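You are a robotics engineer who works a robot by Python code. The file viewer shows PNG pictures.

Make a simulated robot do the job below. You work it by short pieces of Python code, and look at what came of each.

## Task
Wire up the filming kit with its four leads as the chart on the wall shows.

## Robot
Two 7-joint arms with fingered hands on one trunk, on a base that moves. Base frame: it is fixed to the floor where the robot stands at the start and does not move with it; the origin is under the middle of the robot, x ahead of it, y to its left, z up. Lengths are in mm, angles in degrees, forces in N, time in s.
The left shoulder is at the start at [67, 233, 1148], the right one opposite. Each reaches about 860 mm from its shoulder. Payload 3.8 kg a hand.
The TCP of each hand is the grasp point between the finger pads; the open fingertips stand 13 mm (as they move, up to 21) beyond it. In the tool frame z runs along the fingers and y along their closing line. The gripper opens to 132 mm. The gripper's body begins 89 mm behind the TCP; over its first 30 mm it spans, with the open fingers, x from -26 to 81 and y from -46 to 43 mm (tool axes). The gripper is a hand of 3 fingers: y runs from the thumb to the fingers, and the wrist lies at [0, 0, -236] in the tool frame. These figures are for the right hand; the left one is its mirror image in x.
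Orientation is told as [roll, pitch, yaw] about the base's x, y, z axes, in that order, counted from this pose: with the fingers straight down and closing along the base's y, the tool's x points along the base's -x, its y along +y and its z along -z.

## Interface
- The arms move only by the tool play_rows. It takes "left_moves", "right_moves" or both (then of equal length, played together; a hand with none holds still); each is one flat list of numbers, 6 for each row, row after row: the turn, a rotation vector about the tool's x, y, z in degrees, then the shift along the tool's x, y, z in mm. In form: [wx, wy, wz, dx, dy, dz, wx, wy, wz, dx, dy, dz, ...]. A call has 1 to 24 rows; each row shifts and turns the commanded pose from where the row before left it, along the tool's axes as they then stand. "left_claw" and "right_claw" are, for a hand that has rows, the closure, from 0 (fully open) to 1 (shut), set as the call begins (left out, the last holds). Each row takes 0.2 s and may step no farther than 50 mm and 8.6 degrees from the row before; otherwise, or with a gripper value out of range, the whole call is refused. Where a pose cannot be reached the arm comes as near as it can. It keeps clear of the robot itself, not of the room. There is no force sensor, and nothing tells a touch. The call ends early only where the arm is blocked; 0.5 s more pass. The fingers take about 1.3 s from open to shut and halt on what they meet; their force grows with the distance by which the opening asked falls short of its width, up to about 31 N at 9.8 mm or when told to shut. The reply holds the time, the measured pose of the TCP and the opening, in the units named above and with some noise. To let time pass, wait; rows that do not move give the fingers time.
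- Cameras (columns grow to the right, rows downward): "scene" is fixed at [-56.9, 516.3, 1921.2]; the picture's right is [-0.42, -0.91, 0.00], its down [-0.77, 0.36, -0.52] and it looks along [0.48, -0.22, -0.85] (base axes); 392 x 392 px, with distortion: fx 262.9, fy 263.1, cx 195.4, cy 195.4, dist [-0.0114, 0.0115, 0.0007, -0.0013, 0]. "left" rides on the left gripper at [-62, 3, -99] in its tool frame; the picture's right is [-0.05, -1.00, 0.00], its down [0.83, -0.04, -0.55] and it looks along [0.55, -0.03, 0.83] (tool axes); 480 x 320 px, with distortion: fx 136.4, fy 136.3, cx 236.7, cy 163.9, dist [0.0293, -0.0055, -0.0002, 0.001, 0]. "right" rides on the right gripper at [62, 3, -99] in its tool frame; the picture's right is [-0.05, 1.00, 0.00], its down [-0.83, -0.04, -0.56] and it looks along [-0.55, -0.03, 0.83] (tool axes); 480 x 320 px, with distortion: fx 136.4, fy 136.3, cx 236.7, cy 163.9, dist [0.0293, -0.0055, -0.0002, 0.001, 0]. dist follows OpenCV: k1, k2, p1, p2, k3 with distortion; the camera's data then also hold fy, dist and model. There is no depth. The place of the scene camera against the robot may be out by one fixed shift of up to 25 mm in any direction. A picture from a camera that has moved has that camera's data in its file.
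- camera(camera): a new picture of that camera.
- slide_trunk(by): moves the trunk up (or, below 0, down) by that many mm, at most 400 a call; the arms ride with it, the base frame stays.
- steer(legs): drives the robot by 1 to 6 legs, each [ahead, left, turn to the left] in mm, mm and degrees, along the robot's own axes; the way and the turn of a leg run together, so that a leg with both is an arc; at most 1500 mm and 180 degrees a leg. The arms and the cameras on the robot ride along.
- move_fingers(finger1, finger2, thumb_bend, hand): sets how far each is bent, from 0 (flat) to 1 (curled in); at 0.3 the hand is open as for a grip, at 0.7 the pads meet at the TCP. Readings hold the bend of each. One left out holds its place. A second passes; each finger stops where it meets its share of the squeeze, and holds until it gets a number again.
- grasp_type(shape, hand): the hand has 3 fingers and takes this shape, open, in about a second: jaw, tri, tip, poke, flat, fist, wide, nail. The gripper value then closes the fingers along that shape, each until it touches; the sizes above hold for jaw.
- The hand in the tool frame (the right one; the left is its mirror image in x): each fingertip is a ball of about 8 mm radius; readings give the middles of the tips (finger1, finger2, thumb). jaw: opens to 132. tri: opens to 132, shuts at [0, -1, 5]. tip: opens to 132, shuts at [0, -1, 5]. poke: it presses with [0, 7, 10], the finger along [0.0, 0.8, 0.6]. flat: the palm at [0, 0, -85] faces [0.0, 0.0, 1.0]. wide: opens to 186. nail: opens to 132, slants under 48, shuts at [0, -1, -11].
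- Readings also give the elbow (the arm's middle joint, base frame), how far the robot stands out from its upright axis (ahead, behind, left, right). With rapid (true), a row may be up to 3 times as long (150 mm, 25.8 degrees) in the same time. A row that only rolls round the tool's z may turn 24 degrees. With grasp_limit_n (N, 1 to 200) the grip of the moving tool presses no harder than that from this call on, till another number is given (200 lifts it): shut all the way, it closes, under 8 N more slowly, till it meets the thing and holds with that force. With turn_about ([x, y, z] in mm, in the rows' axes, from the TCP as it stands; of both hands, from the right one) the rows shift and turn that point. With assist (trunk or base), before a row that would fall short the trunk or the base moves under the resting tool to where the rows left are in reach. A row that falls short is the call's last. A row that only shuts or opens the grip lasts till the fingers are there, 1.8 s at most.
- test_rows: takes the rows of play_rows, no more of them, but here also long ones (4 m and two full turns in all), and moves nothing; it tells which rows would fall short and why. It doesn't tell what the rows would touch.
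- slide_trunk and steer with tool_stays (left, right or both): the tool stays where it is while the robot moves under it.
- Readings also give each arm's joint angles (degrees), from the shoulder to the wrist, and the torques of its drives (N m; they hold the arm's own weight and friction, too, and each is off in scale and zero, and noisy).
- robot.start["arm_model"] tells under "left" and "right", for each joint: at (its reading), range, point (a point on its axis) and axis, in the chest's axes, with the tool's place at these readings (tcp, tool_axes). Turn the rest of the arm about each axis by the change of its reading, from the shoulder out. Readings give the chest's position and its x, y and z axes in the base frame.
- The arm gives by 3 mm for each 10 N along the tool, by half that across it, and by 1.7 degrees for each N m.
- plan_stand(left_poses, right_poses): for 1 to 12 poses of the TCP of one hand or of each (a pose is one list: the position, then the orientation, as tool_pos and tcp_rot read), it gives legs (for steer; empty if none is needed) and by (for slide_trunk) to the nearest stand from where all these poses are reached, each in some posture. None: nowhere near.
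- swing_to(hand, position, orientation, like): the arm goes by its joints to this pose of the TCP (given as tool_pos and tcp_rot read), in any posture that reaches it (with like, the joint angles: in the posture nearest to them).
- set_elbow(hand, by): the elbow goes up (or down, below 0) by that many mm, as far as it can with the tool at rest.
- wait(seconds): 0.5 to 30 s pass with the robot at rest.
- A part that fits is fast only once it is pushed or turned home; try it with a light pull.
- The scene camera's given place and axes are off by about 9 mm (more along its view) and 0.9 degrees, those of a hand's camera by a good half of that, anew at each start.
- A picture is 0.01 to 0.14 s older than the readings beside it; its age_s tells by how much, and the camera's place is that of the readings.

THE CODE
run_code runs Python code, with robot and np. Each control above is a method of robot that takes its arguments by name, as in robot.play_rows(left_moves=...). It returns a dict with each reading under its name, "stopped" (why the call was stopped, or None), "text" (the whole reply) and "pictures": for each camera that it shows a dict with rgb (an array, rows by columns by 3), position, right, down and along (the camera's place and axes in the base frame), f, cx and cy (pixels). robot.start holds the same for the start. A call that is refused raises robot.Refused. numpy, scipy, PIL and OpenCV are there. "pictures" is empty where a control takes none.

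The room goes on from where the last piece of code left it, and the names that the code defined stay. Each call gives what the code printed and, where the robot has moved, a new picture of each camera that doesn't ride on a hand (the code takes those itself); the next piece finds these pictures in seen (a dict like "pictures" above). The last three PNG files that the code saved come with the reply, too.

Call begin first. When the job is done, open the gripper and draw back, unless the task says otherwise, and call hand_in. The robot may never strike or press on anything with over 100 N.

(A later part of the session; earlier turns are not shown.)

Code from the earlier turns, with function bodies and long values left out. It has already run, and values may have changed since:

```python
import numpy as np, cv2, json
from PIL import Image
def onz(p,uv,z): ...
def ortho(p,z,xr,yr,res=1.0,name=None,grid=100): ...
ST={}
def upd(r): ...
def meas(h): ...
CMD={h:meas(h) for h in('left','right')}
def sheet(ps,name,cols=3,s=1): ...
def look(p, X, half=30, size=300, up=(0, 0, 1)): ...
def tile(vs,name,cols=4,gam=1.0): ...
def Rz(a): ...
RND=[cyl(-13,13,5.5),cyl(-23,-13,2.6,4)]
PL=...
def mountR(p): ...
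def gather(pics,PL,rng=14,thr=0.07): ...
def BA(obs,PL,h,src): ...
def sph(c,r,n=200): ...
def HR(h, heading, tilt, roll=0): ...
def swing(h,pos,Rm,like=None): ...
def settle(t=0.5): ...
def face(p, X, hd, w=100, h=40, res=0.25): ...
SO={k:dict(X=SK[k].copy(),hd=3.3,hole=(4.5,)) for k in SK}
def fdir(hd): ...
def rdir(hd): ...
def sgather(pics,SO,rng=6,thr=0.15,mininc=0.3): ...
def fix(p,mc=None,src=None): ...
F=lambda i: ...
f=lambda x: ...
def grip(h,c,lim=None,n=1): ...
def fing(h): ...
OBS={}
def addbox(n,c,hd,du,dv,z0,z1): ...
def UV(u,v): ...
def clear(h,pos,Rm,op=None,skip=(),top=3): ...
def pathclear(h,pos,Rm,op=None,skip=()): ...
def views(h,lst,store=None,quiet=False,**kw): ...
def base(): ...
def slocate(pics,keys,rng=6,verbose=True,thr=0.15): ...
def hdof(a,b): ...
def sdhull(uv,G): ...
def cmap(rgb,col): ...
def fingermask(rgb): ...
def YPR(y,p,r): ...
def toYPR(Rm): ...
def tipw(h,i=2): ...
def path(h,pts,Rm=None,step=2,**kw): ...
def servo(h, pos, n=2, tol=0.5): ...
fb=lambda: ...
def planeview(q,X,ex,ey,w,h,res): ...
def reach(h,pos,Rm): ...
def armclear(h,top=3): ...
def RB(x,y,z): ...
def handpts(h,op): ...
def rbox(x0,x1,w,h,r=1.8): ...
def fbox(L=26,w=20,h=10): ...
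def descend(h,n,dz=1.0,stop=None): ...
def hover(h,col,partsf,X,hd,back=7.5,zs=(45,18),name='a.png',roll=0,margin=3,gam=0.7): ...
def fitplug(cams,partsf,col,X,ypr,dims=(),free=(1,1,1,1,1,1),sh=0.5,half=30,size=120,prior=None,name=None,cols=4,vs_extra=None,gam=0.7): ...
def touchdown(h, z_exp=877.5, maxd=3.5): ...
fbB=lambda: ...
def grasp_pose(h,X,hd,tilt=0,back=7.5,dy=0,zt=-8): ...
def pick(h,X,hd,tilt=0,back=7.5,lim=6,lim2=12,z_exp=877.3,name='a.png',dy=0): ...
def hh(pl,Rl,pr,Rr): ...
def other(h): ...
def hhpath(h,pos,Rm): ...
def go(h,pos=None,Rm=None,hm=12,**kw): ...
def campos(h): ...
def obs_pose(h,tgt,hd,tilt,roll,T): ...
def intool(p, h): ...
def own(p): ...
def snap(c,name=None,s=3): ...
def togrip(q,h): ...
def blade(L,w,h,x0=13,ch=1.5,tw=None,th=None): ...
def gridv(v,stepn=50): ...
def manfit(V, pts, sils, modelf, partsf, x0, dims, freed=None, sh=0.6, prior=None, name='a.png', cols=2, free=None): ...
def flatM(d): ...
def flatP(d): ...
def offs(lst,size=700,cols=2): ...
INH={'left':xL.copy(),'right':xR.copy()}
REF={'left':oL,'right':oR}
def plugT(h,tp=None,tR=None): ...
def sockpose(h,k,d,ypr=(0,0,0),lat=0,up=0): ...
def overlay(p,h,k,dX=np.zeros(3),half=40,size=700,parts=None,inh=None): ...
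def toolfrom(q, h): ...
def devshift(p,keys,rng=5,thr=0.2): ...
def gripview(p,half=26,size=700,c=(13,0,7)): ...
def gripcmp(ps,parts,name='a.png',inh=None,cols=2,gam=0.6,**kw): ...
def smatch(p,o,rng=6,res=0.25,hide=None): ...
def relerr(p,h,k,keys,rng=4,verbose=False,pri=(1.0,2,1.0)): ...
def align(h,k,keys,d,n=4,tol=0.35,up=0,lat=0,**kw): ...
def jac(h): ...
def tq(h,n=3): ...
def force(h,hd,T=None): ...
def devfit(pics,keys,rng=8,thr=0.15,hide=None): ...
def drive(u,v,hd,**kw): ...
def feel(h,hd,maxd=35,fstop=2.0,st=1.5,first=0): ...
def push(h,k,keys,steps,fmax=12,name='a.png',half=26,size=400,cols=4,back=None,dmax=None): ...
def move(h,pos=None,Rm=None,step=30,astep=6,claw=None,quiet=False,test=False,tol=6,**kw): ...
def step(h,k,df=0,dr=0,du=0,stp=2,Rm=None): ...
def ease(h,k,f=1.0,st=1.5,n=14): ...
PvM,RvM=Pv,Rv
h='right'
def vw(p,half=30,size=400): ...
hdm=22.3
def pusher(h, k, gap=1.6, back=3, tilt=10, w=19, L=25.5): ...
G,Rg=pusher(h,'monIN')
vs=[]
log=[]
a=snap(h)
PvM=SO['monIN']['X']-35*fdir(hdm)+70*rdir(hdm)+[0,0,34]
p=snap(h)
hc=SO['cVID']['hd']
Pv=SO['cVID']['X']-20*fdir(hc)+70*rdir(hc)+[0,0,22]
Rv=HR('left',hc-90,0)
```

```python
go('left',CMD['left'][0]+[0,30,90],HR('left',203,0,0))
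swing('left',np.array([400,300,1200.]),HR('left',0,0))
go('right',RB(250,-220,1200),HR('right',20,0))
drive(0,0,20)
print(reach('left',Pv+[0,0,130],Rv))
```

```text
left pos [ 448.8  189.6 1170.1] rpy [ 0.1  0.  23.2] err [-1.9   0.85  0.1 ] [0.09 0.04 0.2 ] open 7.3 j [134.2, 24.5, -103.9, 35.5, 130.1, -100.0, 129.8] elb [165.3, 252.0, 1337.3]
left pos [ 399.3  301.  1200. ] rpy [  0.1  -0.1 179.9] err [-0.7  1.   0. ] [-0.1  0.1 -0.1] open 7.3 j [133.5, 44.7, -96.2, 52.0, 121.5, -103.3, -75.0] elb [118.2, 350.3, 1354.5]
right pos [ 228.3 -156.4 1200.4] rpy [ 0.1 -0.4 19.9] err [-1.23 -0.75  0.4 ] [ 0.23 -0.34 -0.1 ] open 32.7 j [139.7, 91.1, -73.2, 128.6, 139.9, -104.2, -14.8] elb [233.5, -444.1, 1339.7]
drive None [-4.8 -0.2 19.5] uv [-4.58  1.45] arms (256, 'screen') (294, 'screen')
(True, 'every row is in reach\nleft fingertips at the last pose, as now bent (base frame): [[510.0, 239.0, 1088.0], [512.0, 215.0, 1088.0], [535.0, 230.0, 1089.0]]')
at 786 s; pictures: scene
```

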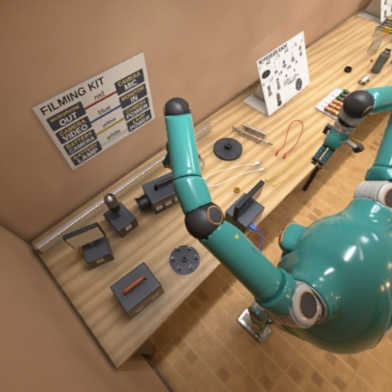

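```python
h='left'
go(h,Pv+[0,0,130],Rv); settle(); p0=snap(h)
go(h,Pv+[0,0,10],Rv,step=15); settle(); p=snap(h,'b.png',2)
tile([look(fix(q),SO['cVID']['X']-8*fdir(hc),30,700,up=-rdir(hc)) for q in(p0,p)],'a.png',2,gam=0.6)
```

```text
left pos [ 521.3  226.4 1079. ] rpy [ 0.1 -0.2 95.8] err [ 1.41 -1.22  2.43] [0.19 0.12 0.1 ] open 7.3 j [121.4, 32.3, -87.4, 55.9, 112.0, -93.5, -145.5] elb [250.7, 347.4, 1285.4]
left pos [521.4 229.5 958.2] rpy [-0.1 -0.1 95.8] err [1.51 1.88 1.63] [ 0.11 -0.09  0.1 ] open 7.3 j [112.1, 32.3, -91.4, 63.8, 107.2, -81.1, -141.5] elb [256.9, 364.2, 1234.0]
at 793 s; pictures: scene, b.png, a.png
```

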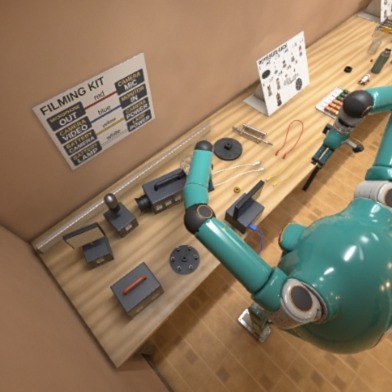

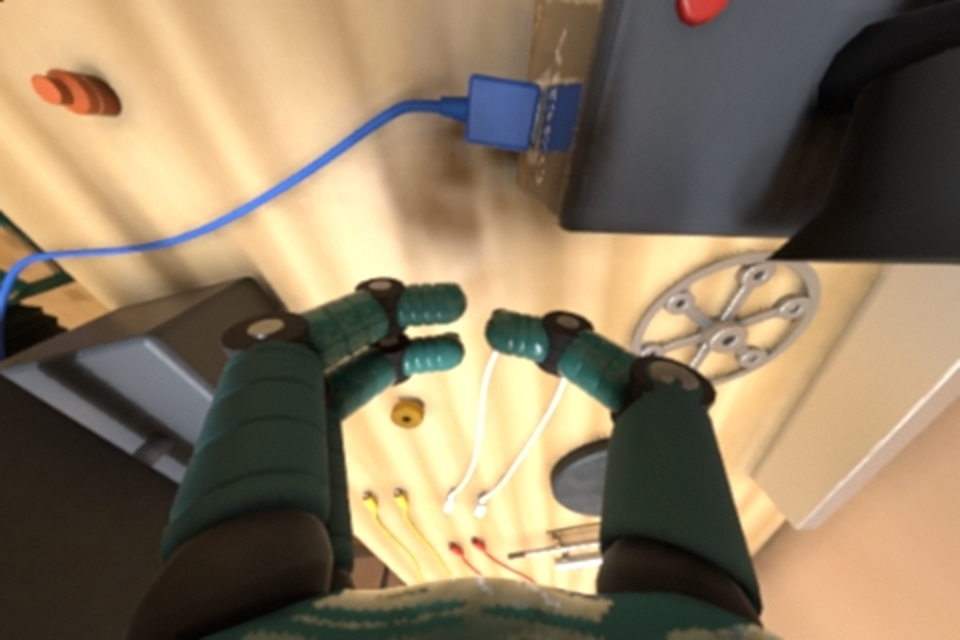

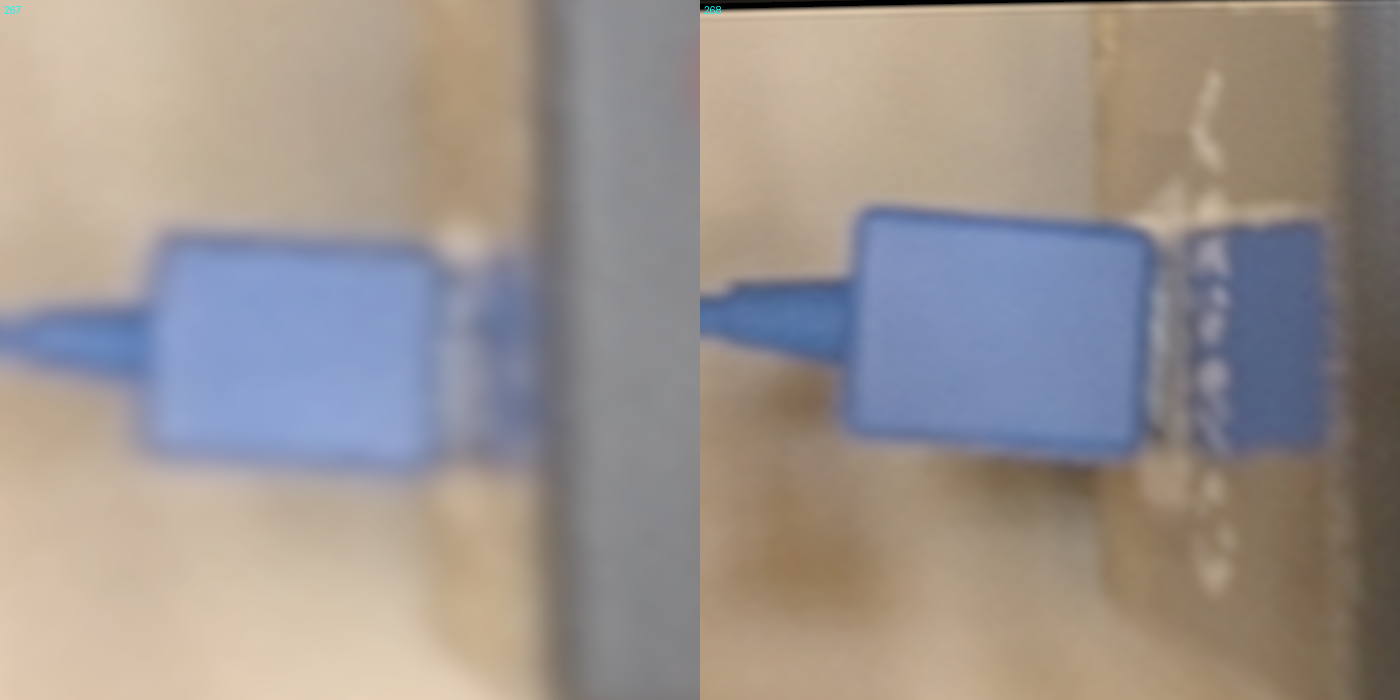

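```python
go(h,Pv+[-20,0,200],Rv)
TOP=[]
for ps,hd in (((560,330,1150),(-20,0)),((590,480,1190),(10,0)),((520,570,1220),(20,0)),((380,620,1200),(30,0)),((280,560,1170),(30,0))):
    try:
        go(h,ps,HR(h,*hd),quiet=True); settle(); TOP.append(snap(h)); print(ps,armclear(h))
    except RuntimeError as e: print(ps,str(e)[:400])
sheet(TOP,'a.png',2,2)
```

```text
left pos [ 502.5  228.5 1147.9] rpy [-0.1  0.  95.8] err [2.61 0.88 1.33] [ 0.01 -0.1   0.1 ] open 7.3 j [127.4, 34.7, -85.2, 55.0, 114.5, -100.2, -145.5] elb [236.2, 345.7, 1321.2]
(560, 330, 1150) left hand would fall short: row 9, 10, 11 (row 9: the arm is stretched; short by 7.0 mm and 3.0 degrees; no clear posture reaches the last pose from here; it does with the base 100.0 mm ahead and 0.0 to the left; it does with the tool turned by [13.0, -27.0, 0.0] degrees about the base axes; with assist the robot looks for a place from which the rows are in reach)
left fingertips at the last pose,
(590, 480, 1190) left hand would fall short: row 7, 8, 9, 10, 11, 12, 13, 14, 15, 16 (row 7: the arm is stretched; short by 10.0 mm and 3.0 degrees; no clear posture reaches the last pose from here; it does with the base 200.0 mm ahead and 0.0 to the left; with assist the robot looks for a place from which the rows are in reach)
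left fingertips at the last pose, as now bent (base frame): [[583.0, 468.0, 1201.0], [
(520, 570, 1220) left hand would fall short: row 10, 11, 12, 13, 14, 15, 16, 17, 18 (row 10: the arm is stretched; short by 15.0 mm and 4.0 degrees; no clear posture reaches the last pose from here; it does with the base 200.0 mm ahead and 0.0 to the left; with assist the robot looks for a place from which the rows are in reach)
left fingertips at the last pose, as now bent (base frame): [[515.0, 556.0, 1232.0], [
(380, 620, 1200) [(202, 'wallL'), (263, 'bathandle'), (268, 'screen')]
(280, 560, 1170) [(149, 'wallL'), (297, 'bathandle'), (297, 'screen')]
at 802 s; pictures: scene, a.png
```

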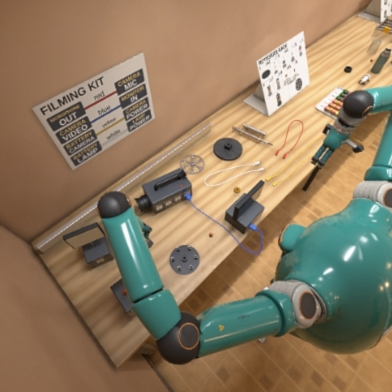

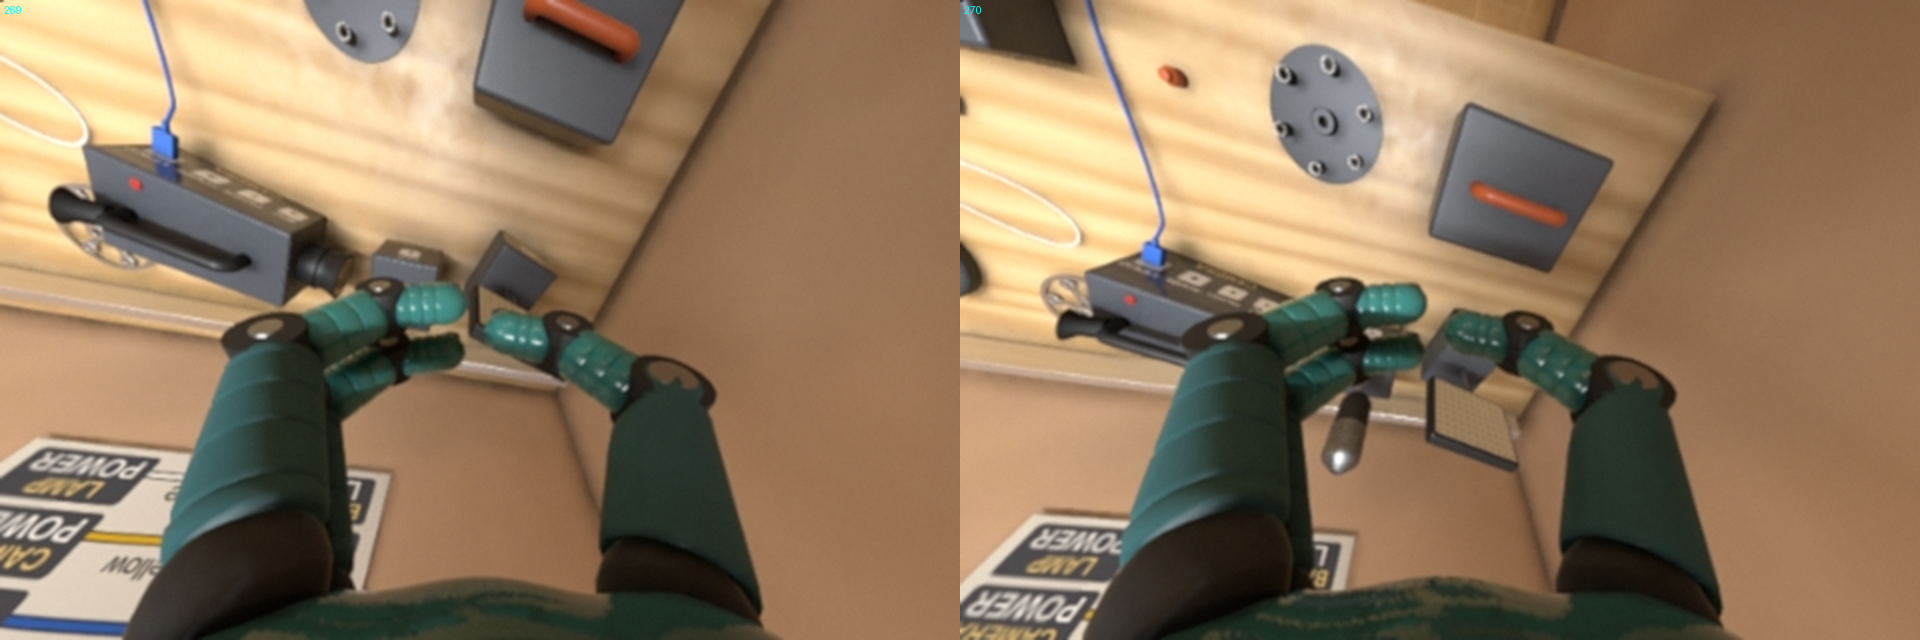

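```python
q=fix(TOP[0])
I1=ortho(q,976,(480,680),(230,560),res=0.4,grid=20)
I2=ortho(q,956,(360,620),(500,830),res=0.4,grid=20)
W=Image.new('RGB',(I1.width,I1.height+I2.height)); W.paste(I1,(0,0)); W.paste(I2,(0,I1.height)); W.save('a.png')
print(onz(q,(135/2,184/2),979))
```

```text
[550.65 317.76 979.  ]
at 802 s; pictures: a.png
```

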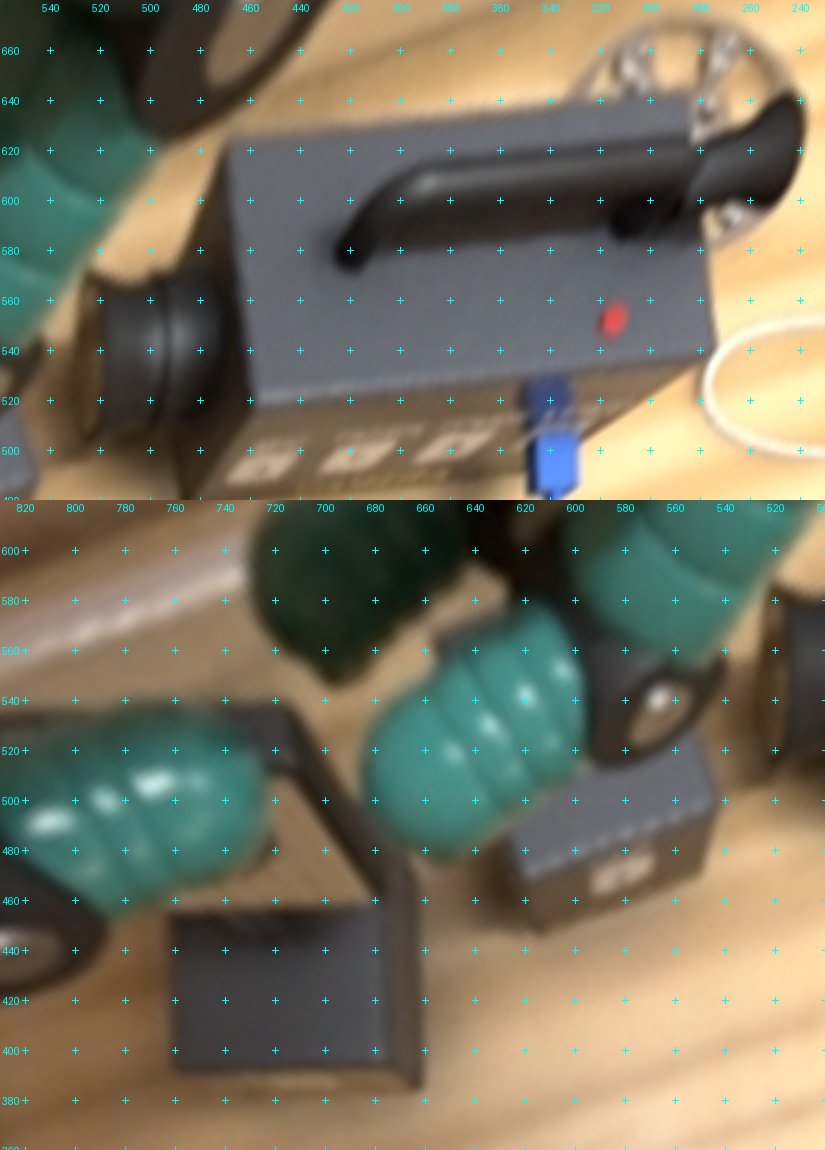

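```python
def setbox(n,X,hd,depth,w,z0,z1,lat=0):
    OBS[n]={'c':np.r_[(np.array(X)+depth/2*fdir(hd)+lat*rdir(hd))[:2],(z0+z1)/2],'R':Rz(hd),'h':np.array([depth/2,w/2,(z1-z0)/2])}
setbox('cam',(SO['cMIC']['X']+SO['cVID']['X'])/2,hc,107,188,879,982)
setbox('mic',SO['mOUT']['X'],20.7,106,84,879,956)
setbox('lamp',[392,717,0],0,106,90,879,956)
OBS['camhandle']['c']=np.array([580,345,1001.]); OBS['camhandle']['R']=Rz(hc)
OBS['michead']['c'][:2]=(SO['mOUT']['X']+52*fdir(20.7))[:2]
go('left',RB(300,200,1200),HR('left',30,0))
drive(-60,-100,20); drive(-60,-430,20)
print(PL['r1']['X'],PL['r2']['X'])
go('right',[560,-260,1080],HR('right',100,0)); settle(); p=snap('right','b.png',2)
ortho(fix(p),884,(400,900),(-620,-60),res=0.6,name='a.png');
```

```text
left pos [ 215.4  289.4 1201.1] rpy [  -0.1    0.2 -150. ] err [3.97 0.83 1.1 ] [ 0.19 -0.12  0.  ] open 7.3 j [148.8, 82.5, -91.4, 120.0, 135.1, -98.1, -11.2] elb [8.9, 493.1, 1375.9]
drive None [ -22.3 -112.9   19.8] uv [-59.57 -98.46] arms (282, 'wallL') (373, 'bench')
drive None [  89.3 -421.8   19.6] uv [ -60.35 -426.9 ] arms (299, 'screen') (373, 'bench')
[ 597.2  -224.94  884.88] [ 564.54 -249.2   885.22]
right pos [ 561.2 -259.9 1081.4] rpy [-0.1  0.4 99.9] err [1.2 0.1 1.4] [-0.38 -0.17 -0.1 ] open 32.7 j [117.2, 37.1, -75.8, 77.7, 106.6, -96.2, -103.3] elb [514.7, -549.3, 1280.5]
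at 814 s; pictures: scene, b.png, a.png
```

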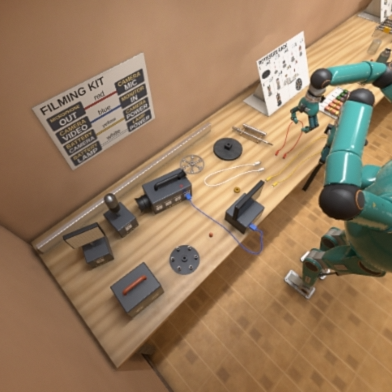

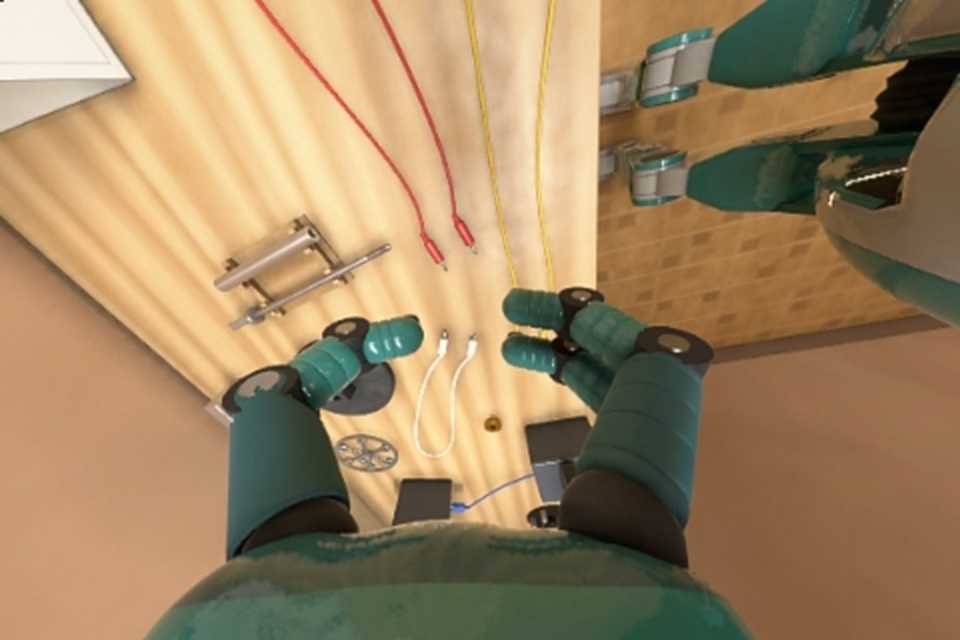

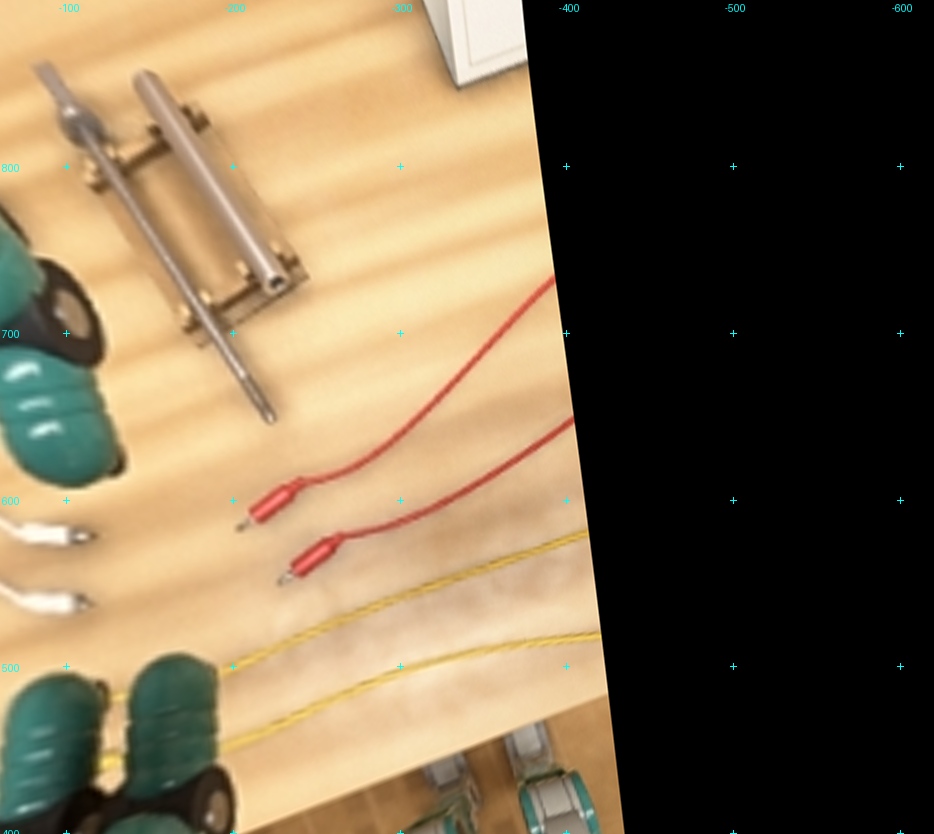

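```python
h='right'
rnd=lambda: RND
upd(robot.grasp_type(shape='jaw',hand=h)); grip(h,0.81); fing(h)
OBS['rack']={'c':np.array([752,-178,900.]),'R':Rz(32),'h':np.array([70,40,21.])}
OBS['rod']={'c':np.array([690,-197,903.]),'R':Rz(32),'h':np.array([58,5,9.])}
X=np.array([598.5,-224,884.5])
X,hd=hover(h,'red',rnd,X,131,zs=(60,32))
```

```text
right jaw open 24.1 bend [0.63, 0.63, 0.62] tips [[11.8, 20.4, 4.9], [-12.7, 20.1, 5.0], [0.0, -20.8, 4.8]]
z 60 plug [ 598.11 -225.29  884.5 ] 126.40503082617356 in tool [-8.37  0.05 54.1 ]
z 32 plug [ 597.91 -224.28  884.5 ] 126.31181155938769 in tool [-6.95 -1.05 26.8 ]
at 825 s; pictures: scene, a.png
```

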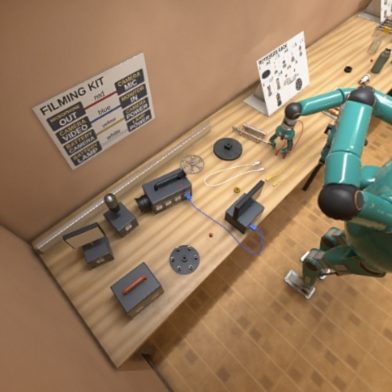

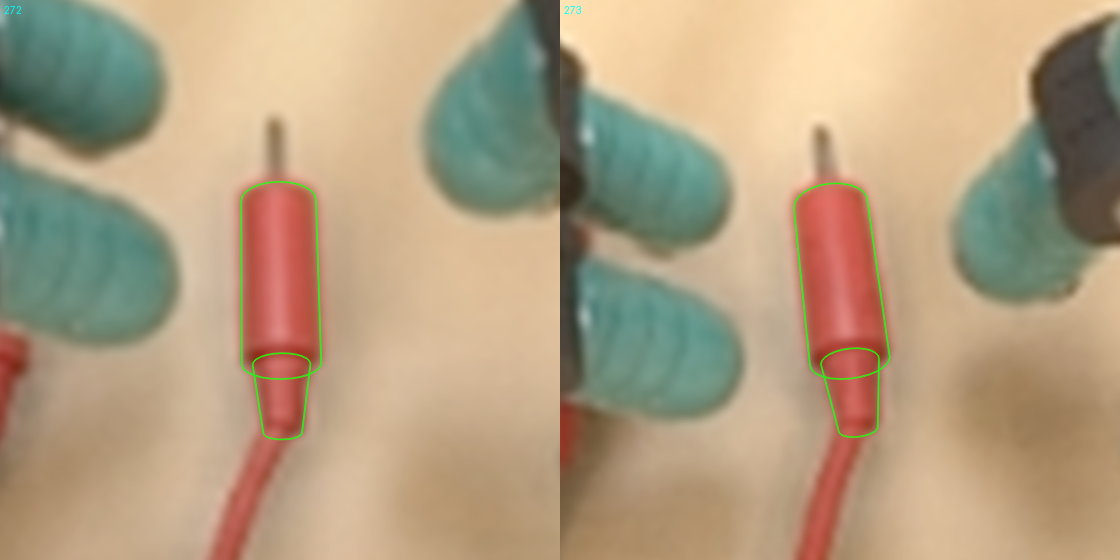

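```python
c=pick(h,X,hd,z_exp=892.0,back=7.0)
Xg,yg,_,_=fitplug([togrip(own(c),h)],rnd,'red',[7,0,-7.5],[0,0,0],free=(1,1,0,1,0,0),name='b.png',cols=1); print(Xg,yg)
```

```text
[(np.float64(894.5), np.float64(895.9), [17.05, 4.35]), (np.float64(893.5), np.float64(895.8), [16.61, 4.55]), (np.float64(892.5), np.float64(895.3), [16.66, 4.28]), (np.float64(891.5), np.float64(894.1), [15.89, 4.83]), (np.float64(890.5), np.float64(894.0), [14.37, 3.82]), (np.float64(889.5), np.float64(893.9), [13.02, 4.1])]
right jaw open 4.1 bend [0.7, 0.69, 0.68] tips [[12.4, 8.3, 5.0], [-11.7, 10.0, 4.9], [0.9, -12.6, 4.0]]
right jaw open 3.5 bend [0.7, 0.69, 0.68] tips [[12.4, 8.3, 5.0], [-12.5, 9.2, 5.1], [-0.2, -12.9, 4.4]]
right jaw open 0.0 bend [0.72, 0.72, 0.72] tips [[11.9, 3.7, 3.8], [-12.8, 3.2, 3.7], [0.1, -4.7, 2.1]]
[-0.94 -1.4  -7.5 ] [-5.79  0.    0.  ]
at 836 s; pictures: scene, a.png, b.png
```

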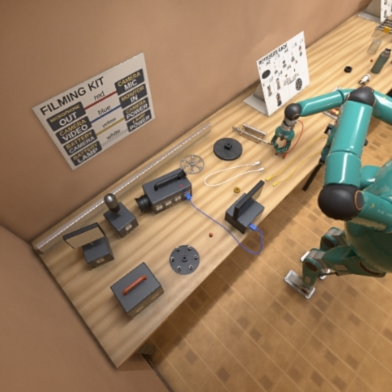

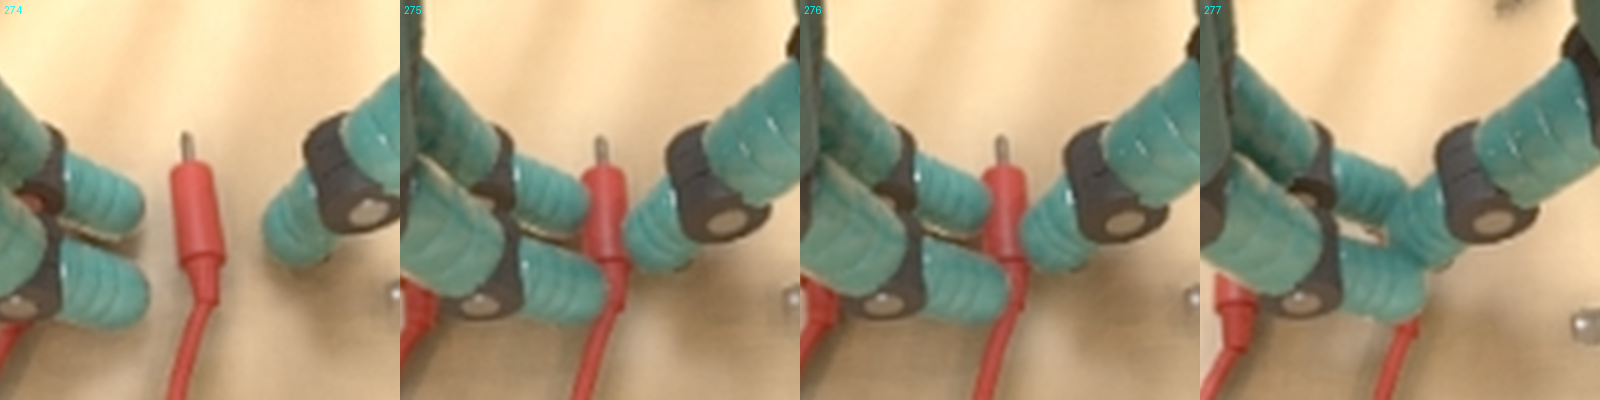

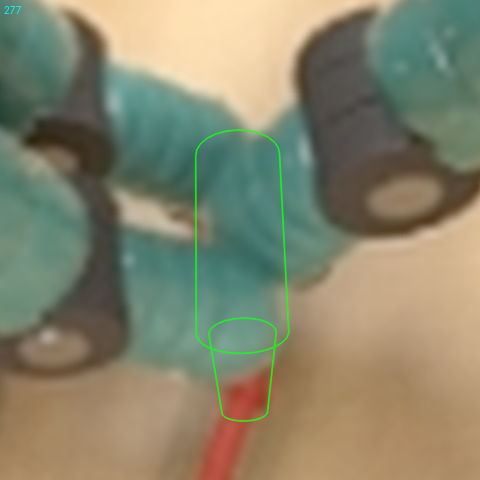

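```python
move(h,CMD[h][0]+[0,0,10],quiet=True); grip(h,0.81)
X,hd=hover(h,'red',rnd,X,hd,zs=(35,),back=5,name='b.png')
G=np.r_[(X-5*fdir(hd))[:2],895.0]; move(h,CMD[h][0]+(G-meas(h)[0]),HR(h,hd,0),step=4,quiet=True); servo(h,G)
for i in range(1,5):
    move(h,CMD[h][0]-3.5*rdir(hd),quiet=True,claw=0.81-i*7/132); settle()
fing(h); a=snap(h)
grip(h,0.68); move(h,CMD[h][0]+[0,0,60],step=10,quiet=True); grip(h,0.4); settle(); p=snap(h)
ortho(fix(p),884,(480,700),(-330,-130),res=0.3,name='a.png',grid=20);
```

```text
z 35 plug [ 599.19 -225.29  884.5 ] 124.32313946521994 in tool [-3.38 -1.56 28.5 ]
right jaw open 52.5 bend [0.54, 0.54, 0.54] tips [[11.8, 33.5, 5.1], [-12.7, 34.6, 5.2], [-0.1, -34.6, 4.0]]
at 851 s; pictures: scene, b.png, a.png
```

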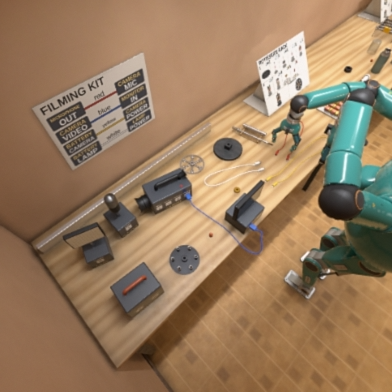

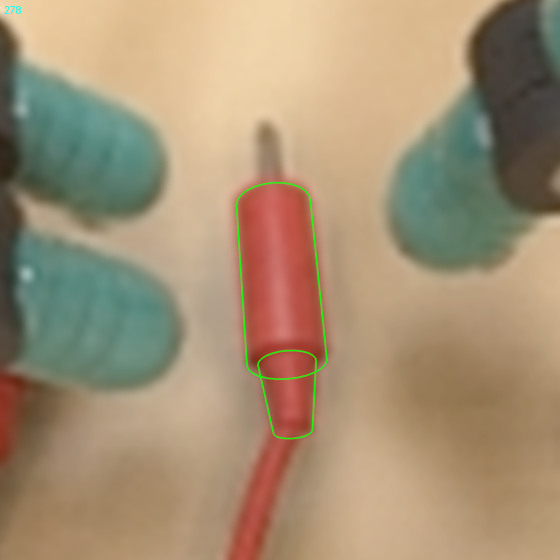

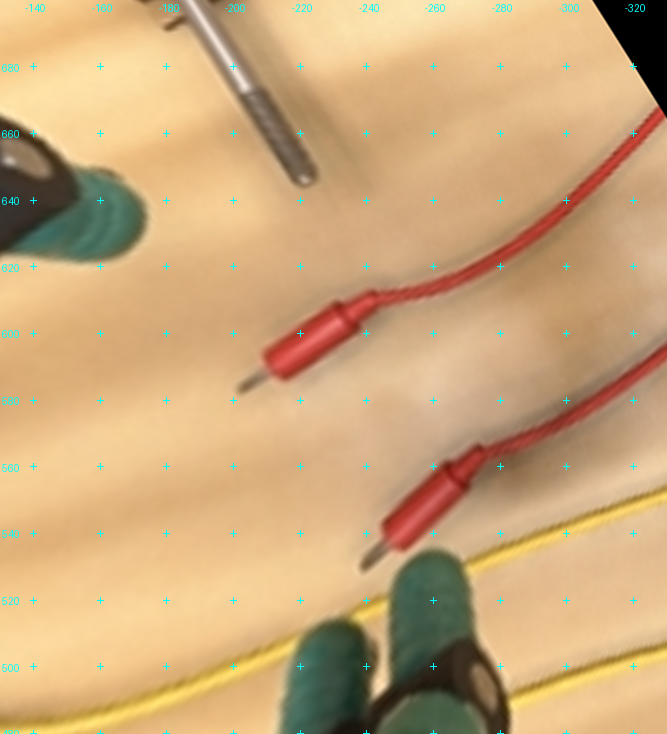

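```python
OBS['rod']={'c':np.r_[(np.array([643,-227.3,0])+58*fdir(32))[:2],900],'R':Rz(32),'h':np.array([60,4,4.])}
move(h,CMD[h][0]+[0,0,20],quiet=True)
upd(robot.grasp_type(shape='nail',hand=h)); grip(h,0.83); fing(h)
X,hd=hover(h,'red',rnd,np.array([598.3,-224,884.5]),124,zs=(45,18),back=7,name='b.png',margin=1)
G,Rg=grasp_pose(h,X,hd,0,7); print(clear(h,np.r_[G[:2],877.3],Rg))
```

```text
right nail open 23.0 bend [0.69, 0.69, 0.52] tips [[12.2, 19.1, -11.7], [-11.7, 18.3, -11.1], [0.4, -20.4, -11.9]]
z 45 plug [ 599.08 -224.61  884.5 ] 124.40570616878304 in tool [-5.54  0.09 40.01]
z 18 plug [ 598.47 -224.84  884.5 ] 124.36546333621713 in tool [-8.29  0.47 13.62]
[(1.3, 'bench'), (7.1, 'rod'), (18.9, 'rack')]
at 860 s; pictures: scene, b.png
```

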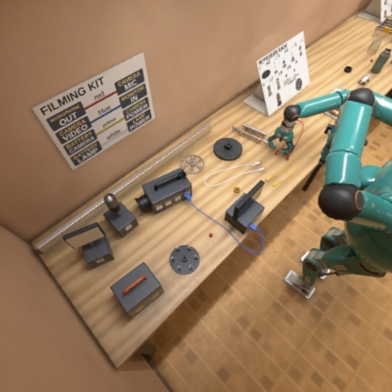

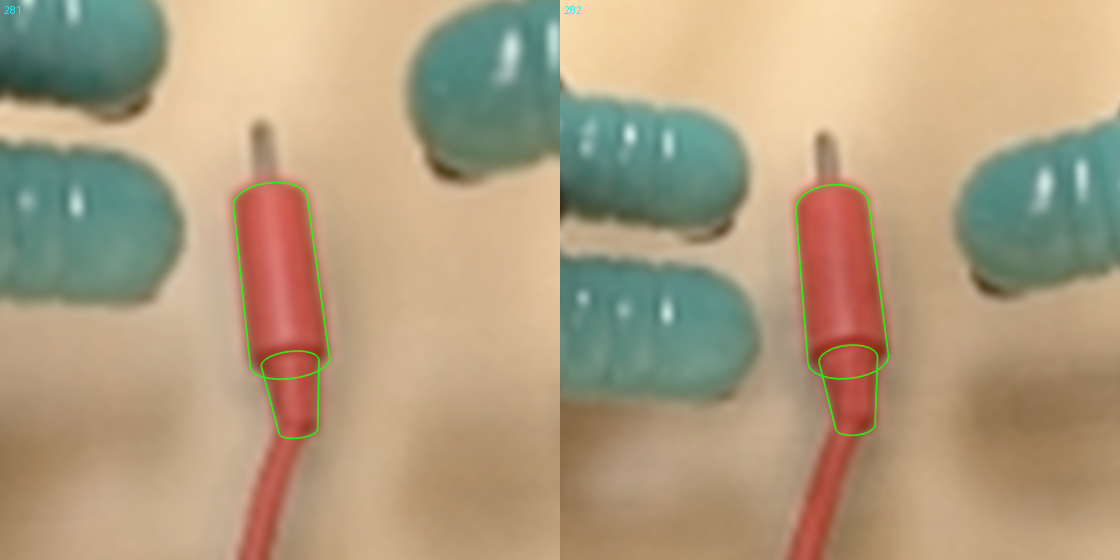

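```python
c=pick(h,X,hd,back=7.0)
Xg,yg,_,_=fitplug([togrip(own(c),h)],rnd,'red',[7,0,7],[0,0,0],free=(1,1,0,1,0,0),name='b.png',cols=1); print(Xg,yg)
```

```text
[(np.float64(879.3), np.float64(880.9), [16.85, 4.58]), (np.float64(878.3), np.float64(881.0), [17.47, 4.49]), (np.float64(877.3), np.float64(877.4), [16.87, 4.04]), (np.float64(876.3), np.float64(877.6), [17.06, 4.41]), (np.float64(875.3), np.float64(877.2), [17.51, 4.43])]
right nail open 5.4 bend [0.74, 0.74, 0.57] tips [[12.2, 8.3, -11.4], [-12.1, 10.5, -11.1], [-0.9, -13.2, -11.9]]
right nail open 4.0 bend [0.74, 0.74, 0.89] tips [[12.1, 7.8, -11.5], [-12.1, 10.5, -11.1], [-0.9, -13.2, -11.9]]
right nail open 3.9 bend [0.74, 0.74, 0.89] tips [[12.1, 7.8, -11.5], [-12.1, 10.5, -11.1], [-0.9, -13.2, -11.9]]
[ 7.24 -2.1   7.  ] [-1.94  0.    0.  ]
at 873 s; pictures: scene, a.png, b.png
```

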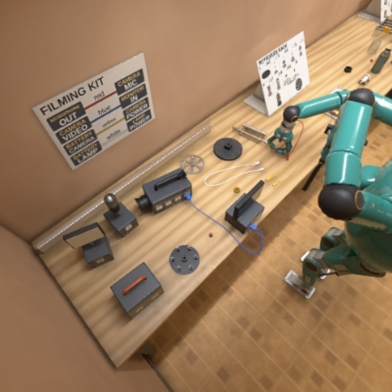

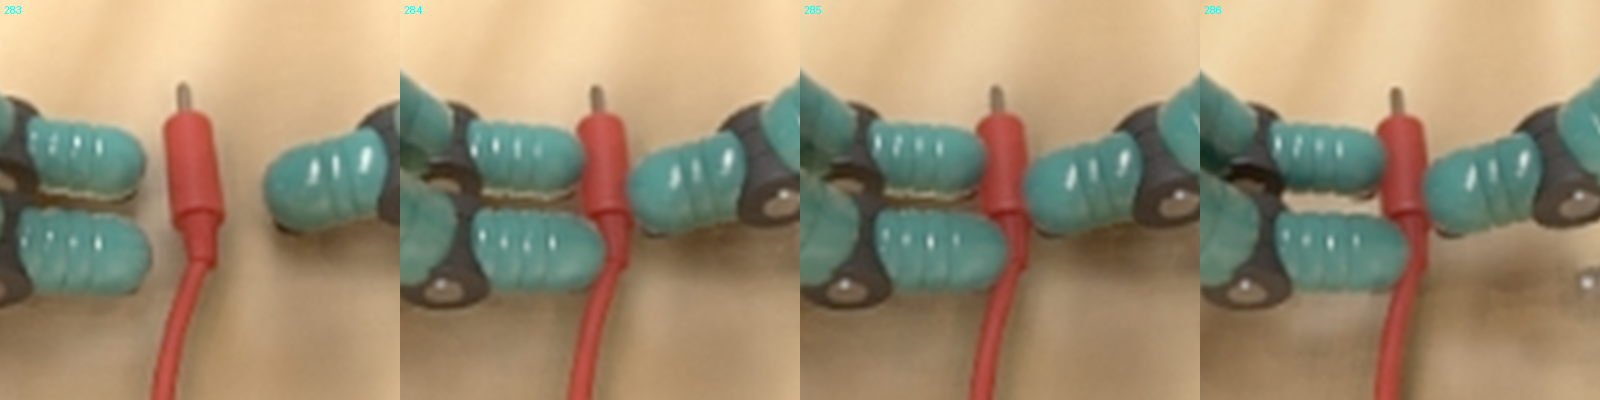

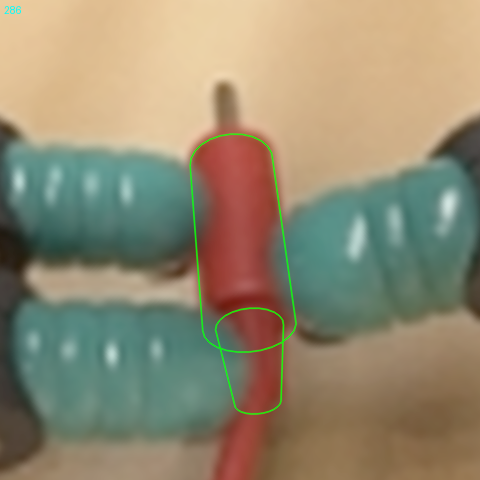

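```python
REF['right']=c; INH['right']=np.r_[Xg,yg]
go('right',CMD['right'][0]+[0,0,50],step=10,margin=2,quiet=True)
go('right',[675,-345,1040],step=15); settle(); c2=snap('right')
h='left'
go(h,[450,-150,1120],HR(h,110,0)); upd(robot.grasp_type(shape='jaw',hand=h)); grip(h,0.83)
go(h,[550,-260,1000],HR(h,137,0)); settle(); p=snap(h)
ortho(fix(p),884,(480,700),(-370,-130),res=0.3,name='a.png',grid=20)
gripcmp([c,c2],RND,'b.png',size=500)
```

```text
right pos [ 675.5 -342.9 1041.6] rpy [  0.1  -0.2 124.6] err [0.5 2.1 1.6] [0.11 0.2  0.23] open 3.9 j [110.8, 45.3, -78.1, 67.7, 102.3, -94.6, -148.2] elb [528.9, -603.6, 1250.4]
left pos [ 449.  -149.5 1120.1] rpy [ -0.3  -0.1 -70. ] err [-1.   0.5  0.1] [-0.2   0.25 -0.  ] open 7.3 j [143.6, 61.6, -109.2, 102.8, 128.7, -79.9, 58.4] elb [203.2, 15.7, 1391.5]
left pos [ 549.8 -260.8  999.4] rpy [ -0.1   0.1 -42.9] err [-0.2 -0.8 -0.6] [-0.01  0.14  0.1 ] open 21.6 j [133.2, 32.2, -113.2, 82.9, 129.3, -66.2, 88.1] elb [325.1, -94.4, 1339.2]
at 887 s; pictures: scene, a.png, b.png
```

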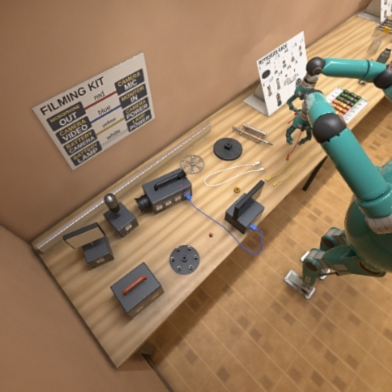

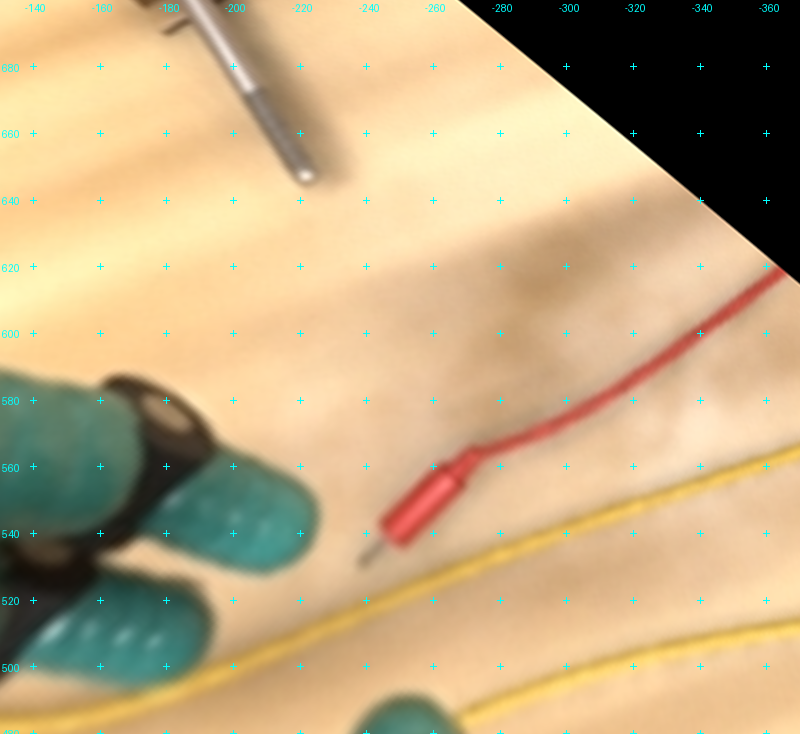

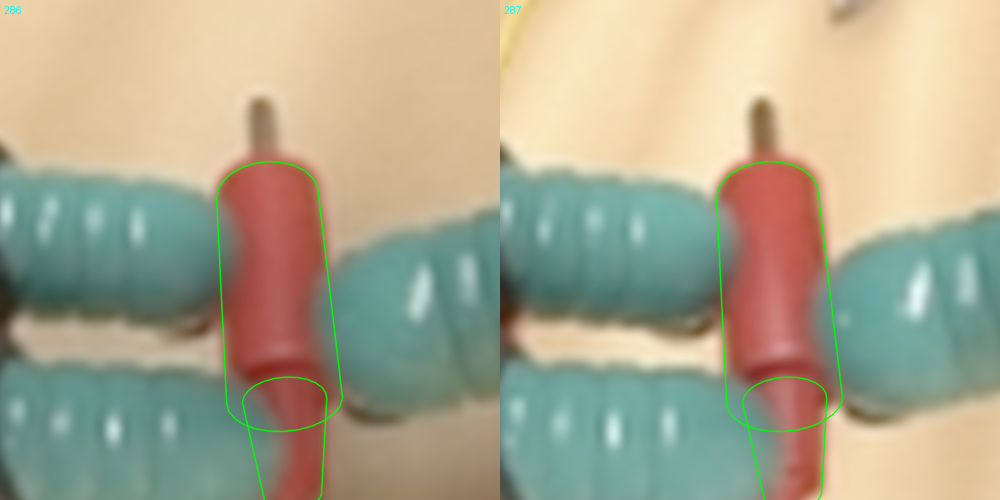

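```python
X,hd=hover(h,'red',rnd,np.array([550,-257,884.5]),137,zs=(50,),back=3,name='b.png')
G=np.r_[(X-3*fdir(hd)+1.5*rdir(hd))[:2],895.5]; move(h,CMD[h][0]+(G-meas(h)[0]),HR(h,hd,0),step=6,quiet=True); servo(h,G)
grip(h,0.88)
move(h,CMD[h][0]+33*rdir(hd),step=3,quiet=True); grip(h,0.8)
move(h,CMD[h][0]+[0,0,70],step=10,quiet=True)
upd(robot.grasp_type(shape='nail',hand=h)); settle(); p=snap(h); grip(h,0.83)
ortho(fix(p),884,(480,700),(-370,-130),res=0.3,name='a.png',grid=20)
X=X+30*rdir(hd)
X,ypr,_,_=fitplug([fix(p)],rnd,'red',X,[hd,0,0],free=(1,1,0,1,0,0)); print(X,ypr)
```

```text
z 50 plug [ 548.68 -257.1   884.5 ] 133.859837106247 in tool [ 4.21 -0.63 47.11]
[ 569.82 -239.32  884.5 ] [124.81   0.     0.  ]
at 904 s; pictures: scene, b.png, a.png
```

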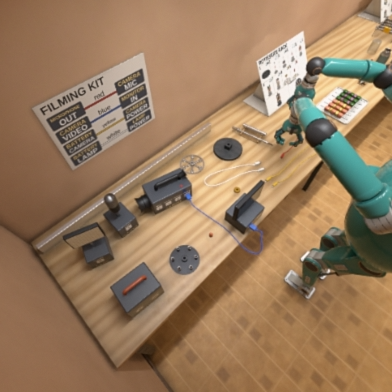

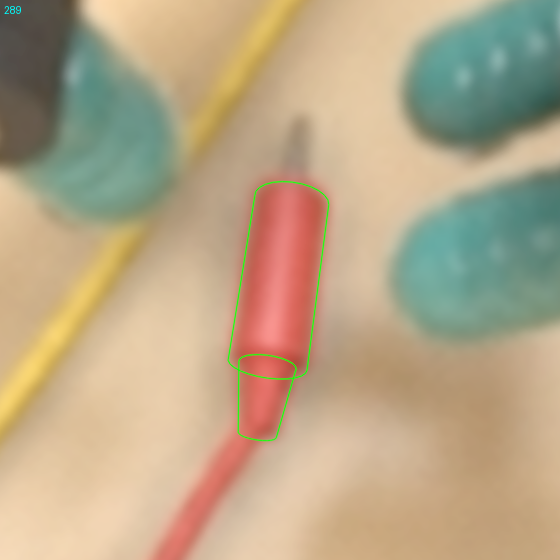

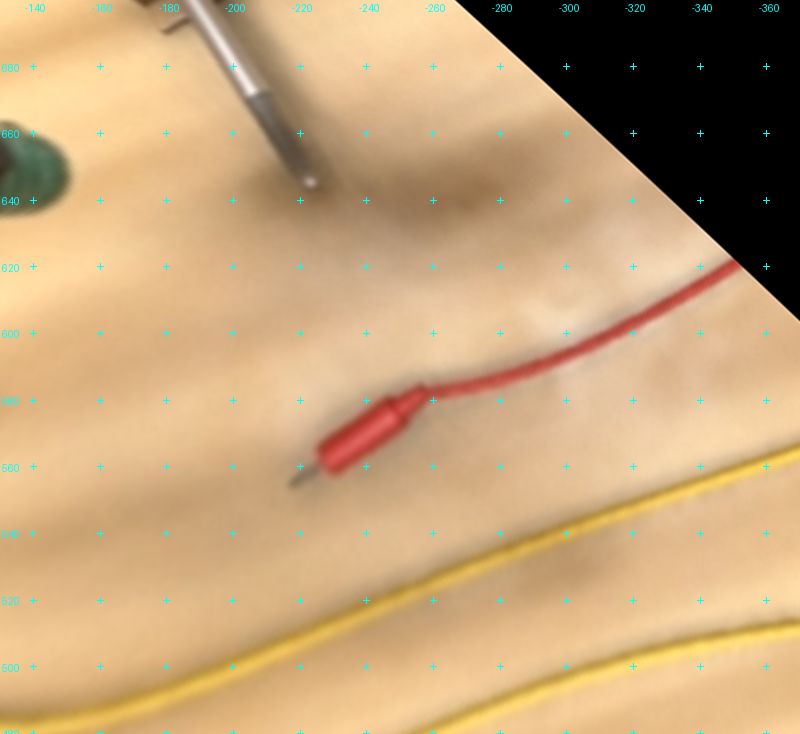

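```python
X,hd=hover(h,'red',rnd,X,ypr[0],zs=(45,18),back=7,name='b.png',margin=1)
G,Rg=grasp_pose(h,X,hd,0,7); print(clear(h,np.r_[G[:2],877.3],Rg))
c=pick(h,X,hd,back=7.0)
Xg,yg,_,_=fitplug([togrip(own(c),h)],rnd,'red',[7,0,7],[0,0,0],free=(1,1,0,1,0,0)); print(Xg,yg)
REF[h]=c; INH[h]=np.r_[Xg,yg]
```

```text
z 45 plug [ 570.04 -238.59  884.5 ] 124.95374645306936 in tool [ 5.69  0.73 39.4 ]
z 18 plug [ 570.37 -238.96  884.5 ] 124.8793164927877 in tool [ 7.16 -0.37 14.4 ]
[(1.3, 'bench'), (9.7, 'rod'), (49.7, 'rack')]
[(np.float64(879.7), np.float64(879.1), [17.95, 4.28]), (np.float64(878.7), np.float64(877.8), [17.93, 5.06]), (np.float64(877.7), np.float64(876.6), [16.92, 4.23]), (np.float64(876.7), np.float64(876.5), [16.63, 3.99]), (np.float64(875.7), np.float64(876.2), [15.5, 3.36])]
left nail open 6.9 bend [0.74, 0.74, 0.89] tips [[-11.2, 10.2, -11.1], [12.3, 10.4, -10.9], [-0.3, -12.7, -13.3]]
left nail open 5.7 bend [0.74, 0.74, 0.89] tips [[-12.3, 9.8, -11.5], [12.3, 10.4, -10.9], [0.0, -12.8, -12.5]]
left nail open 5.3 bend [0.74, 0.74, 0.89] tips [[-12.3, 9.8, -11.5], [12.3, 10.4, -10.9], [0.0, -12.8, -12.5]]
[6.39 1.76 7.  ] [3.29 0.   0.  ]
at 920 s; pictures: scene, b.png, a.png
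```

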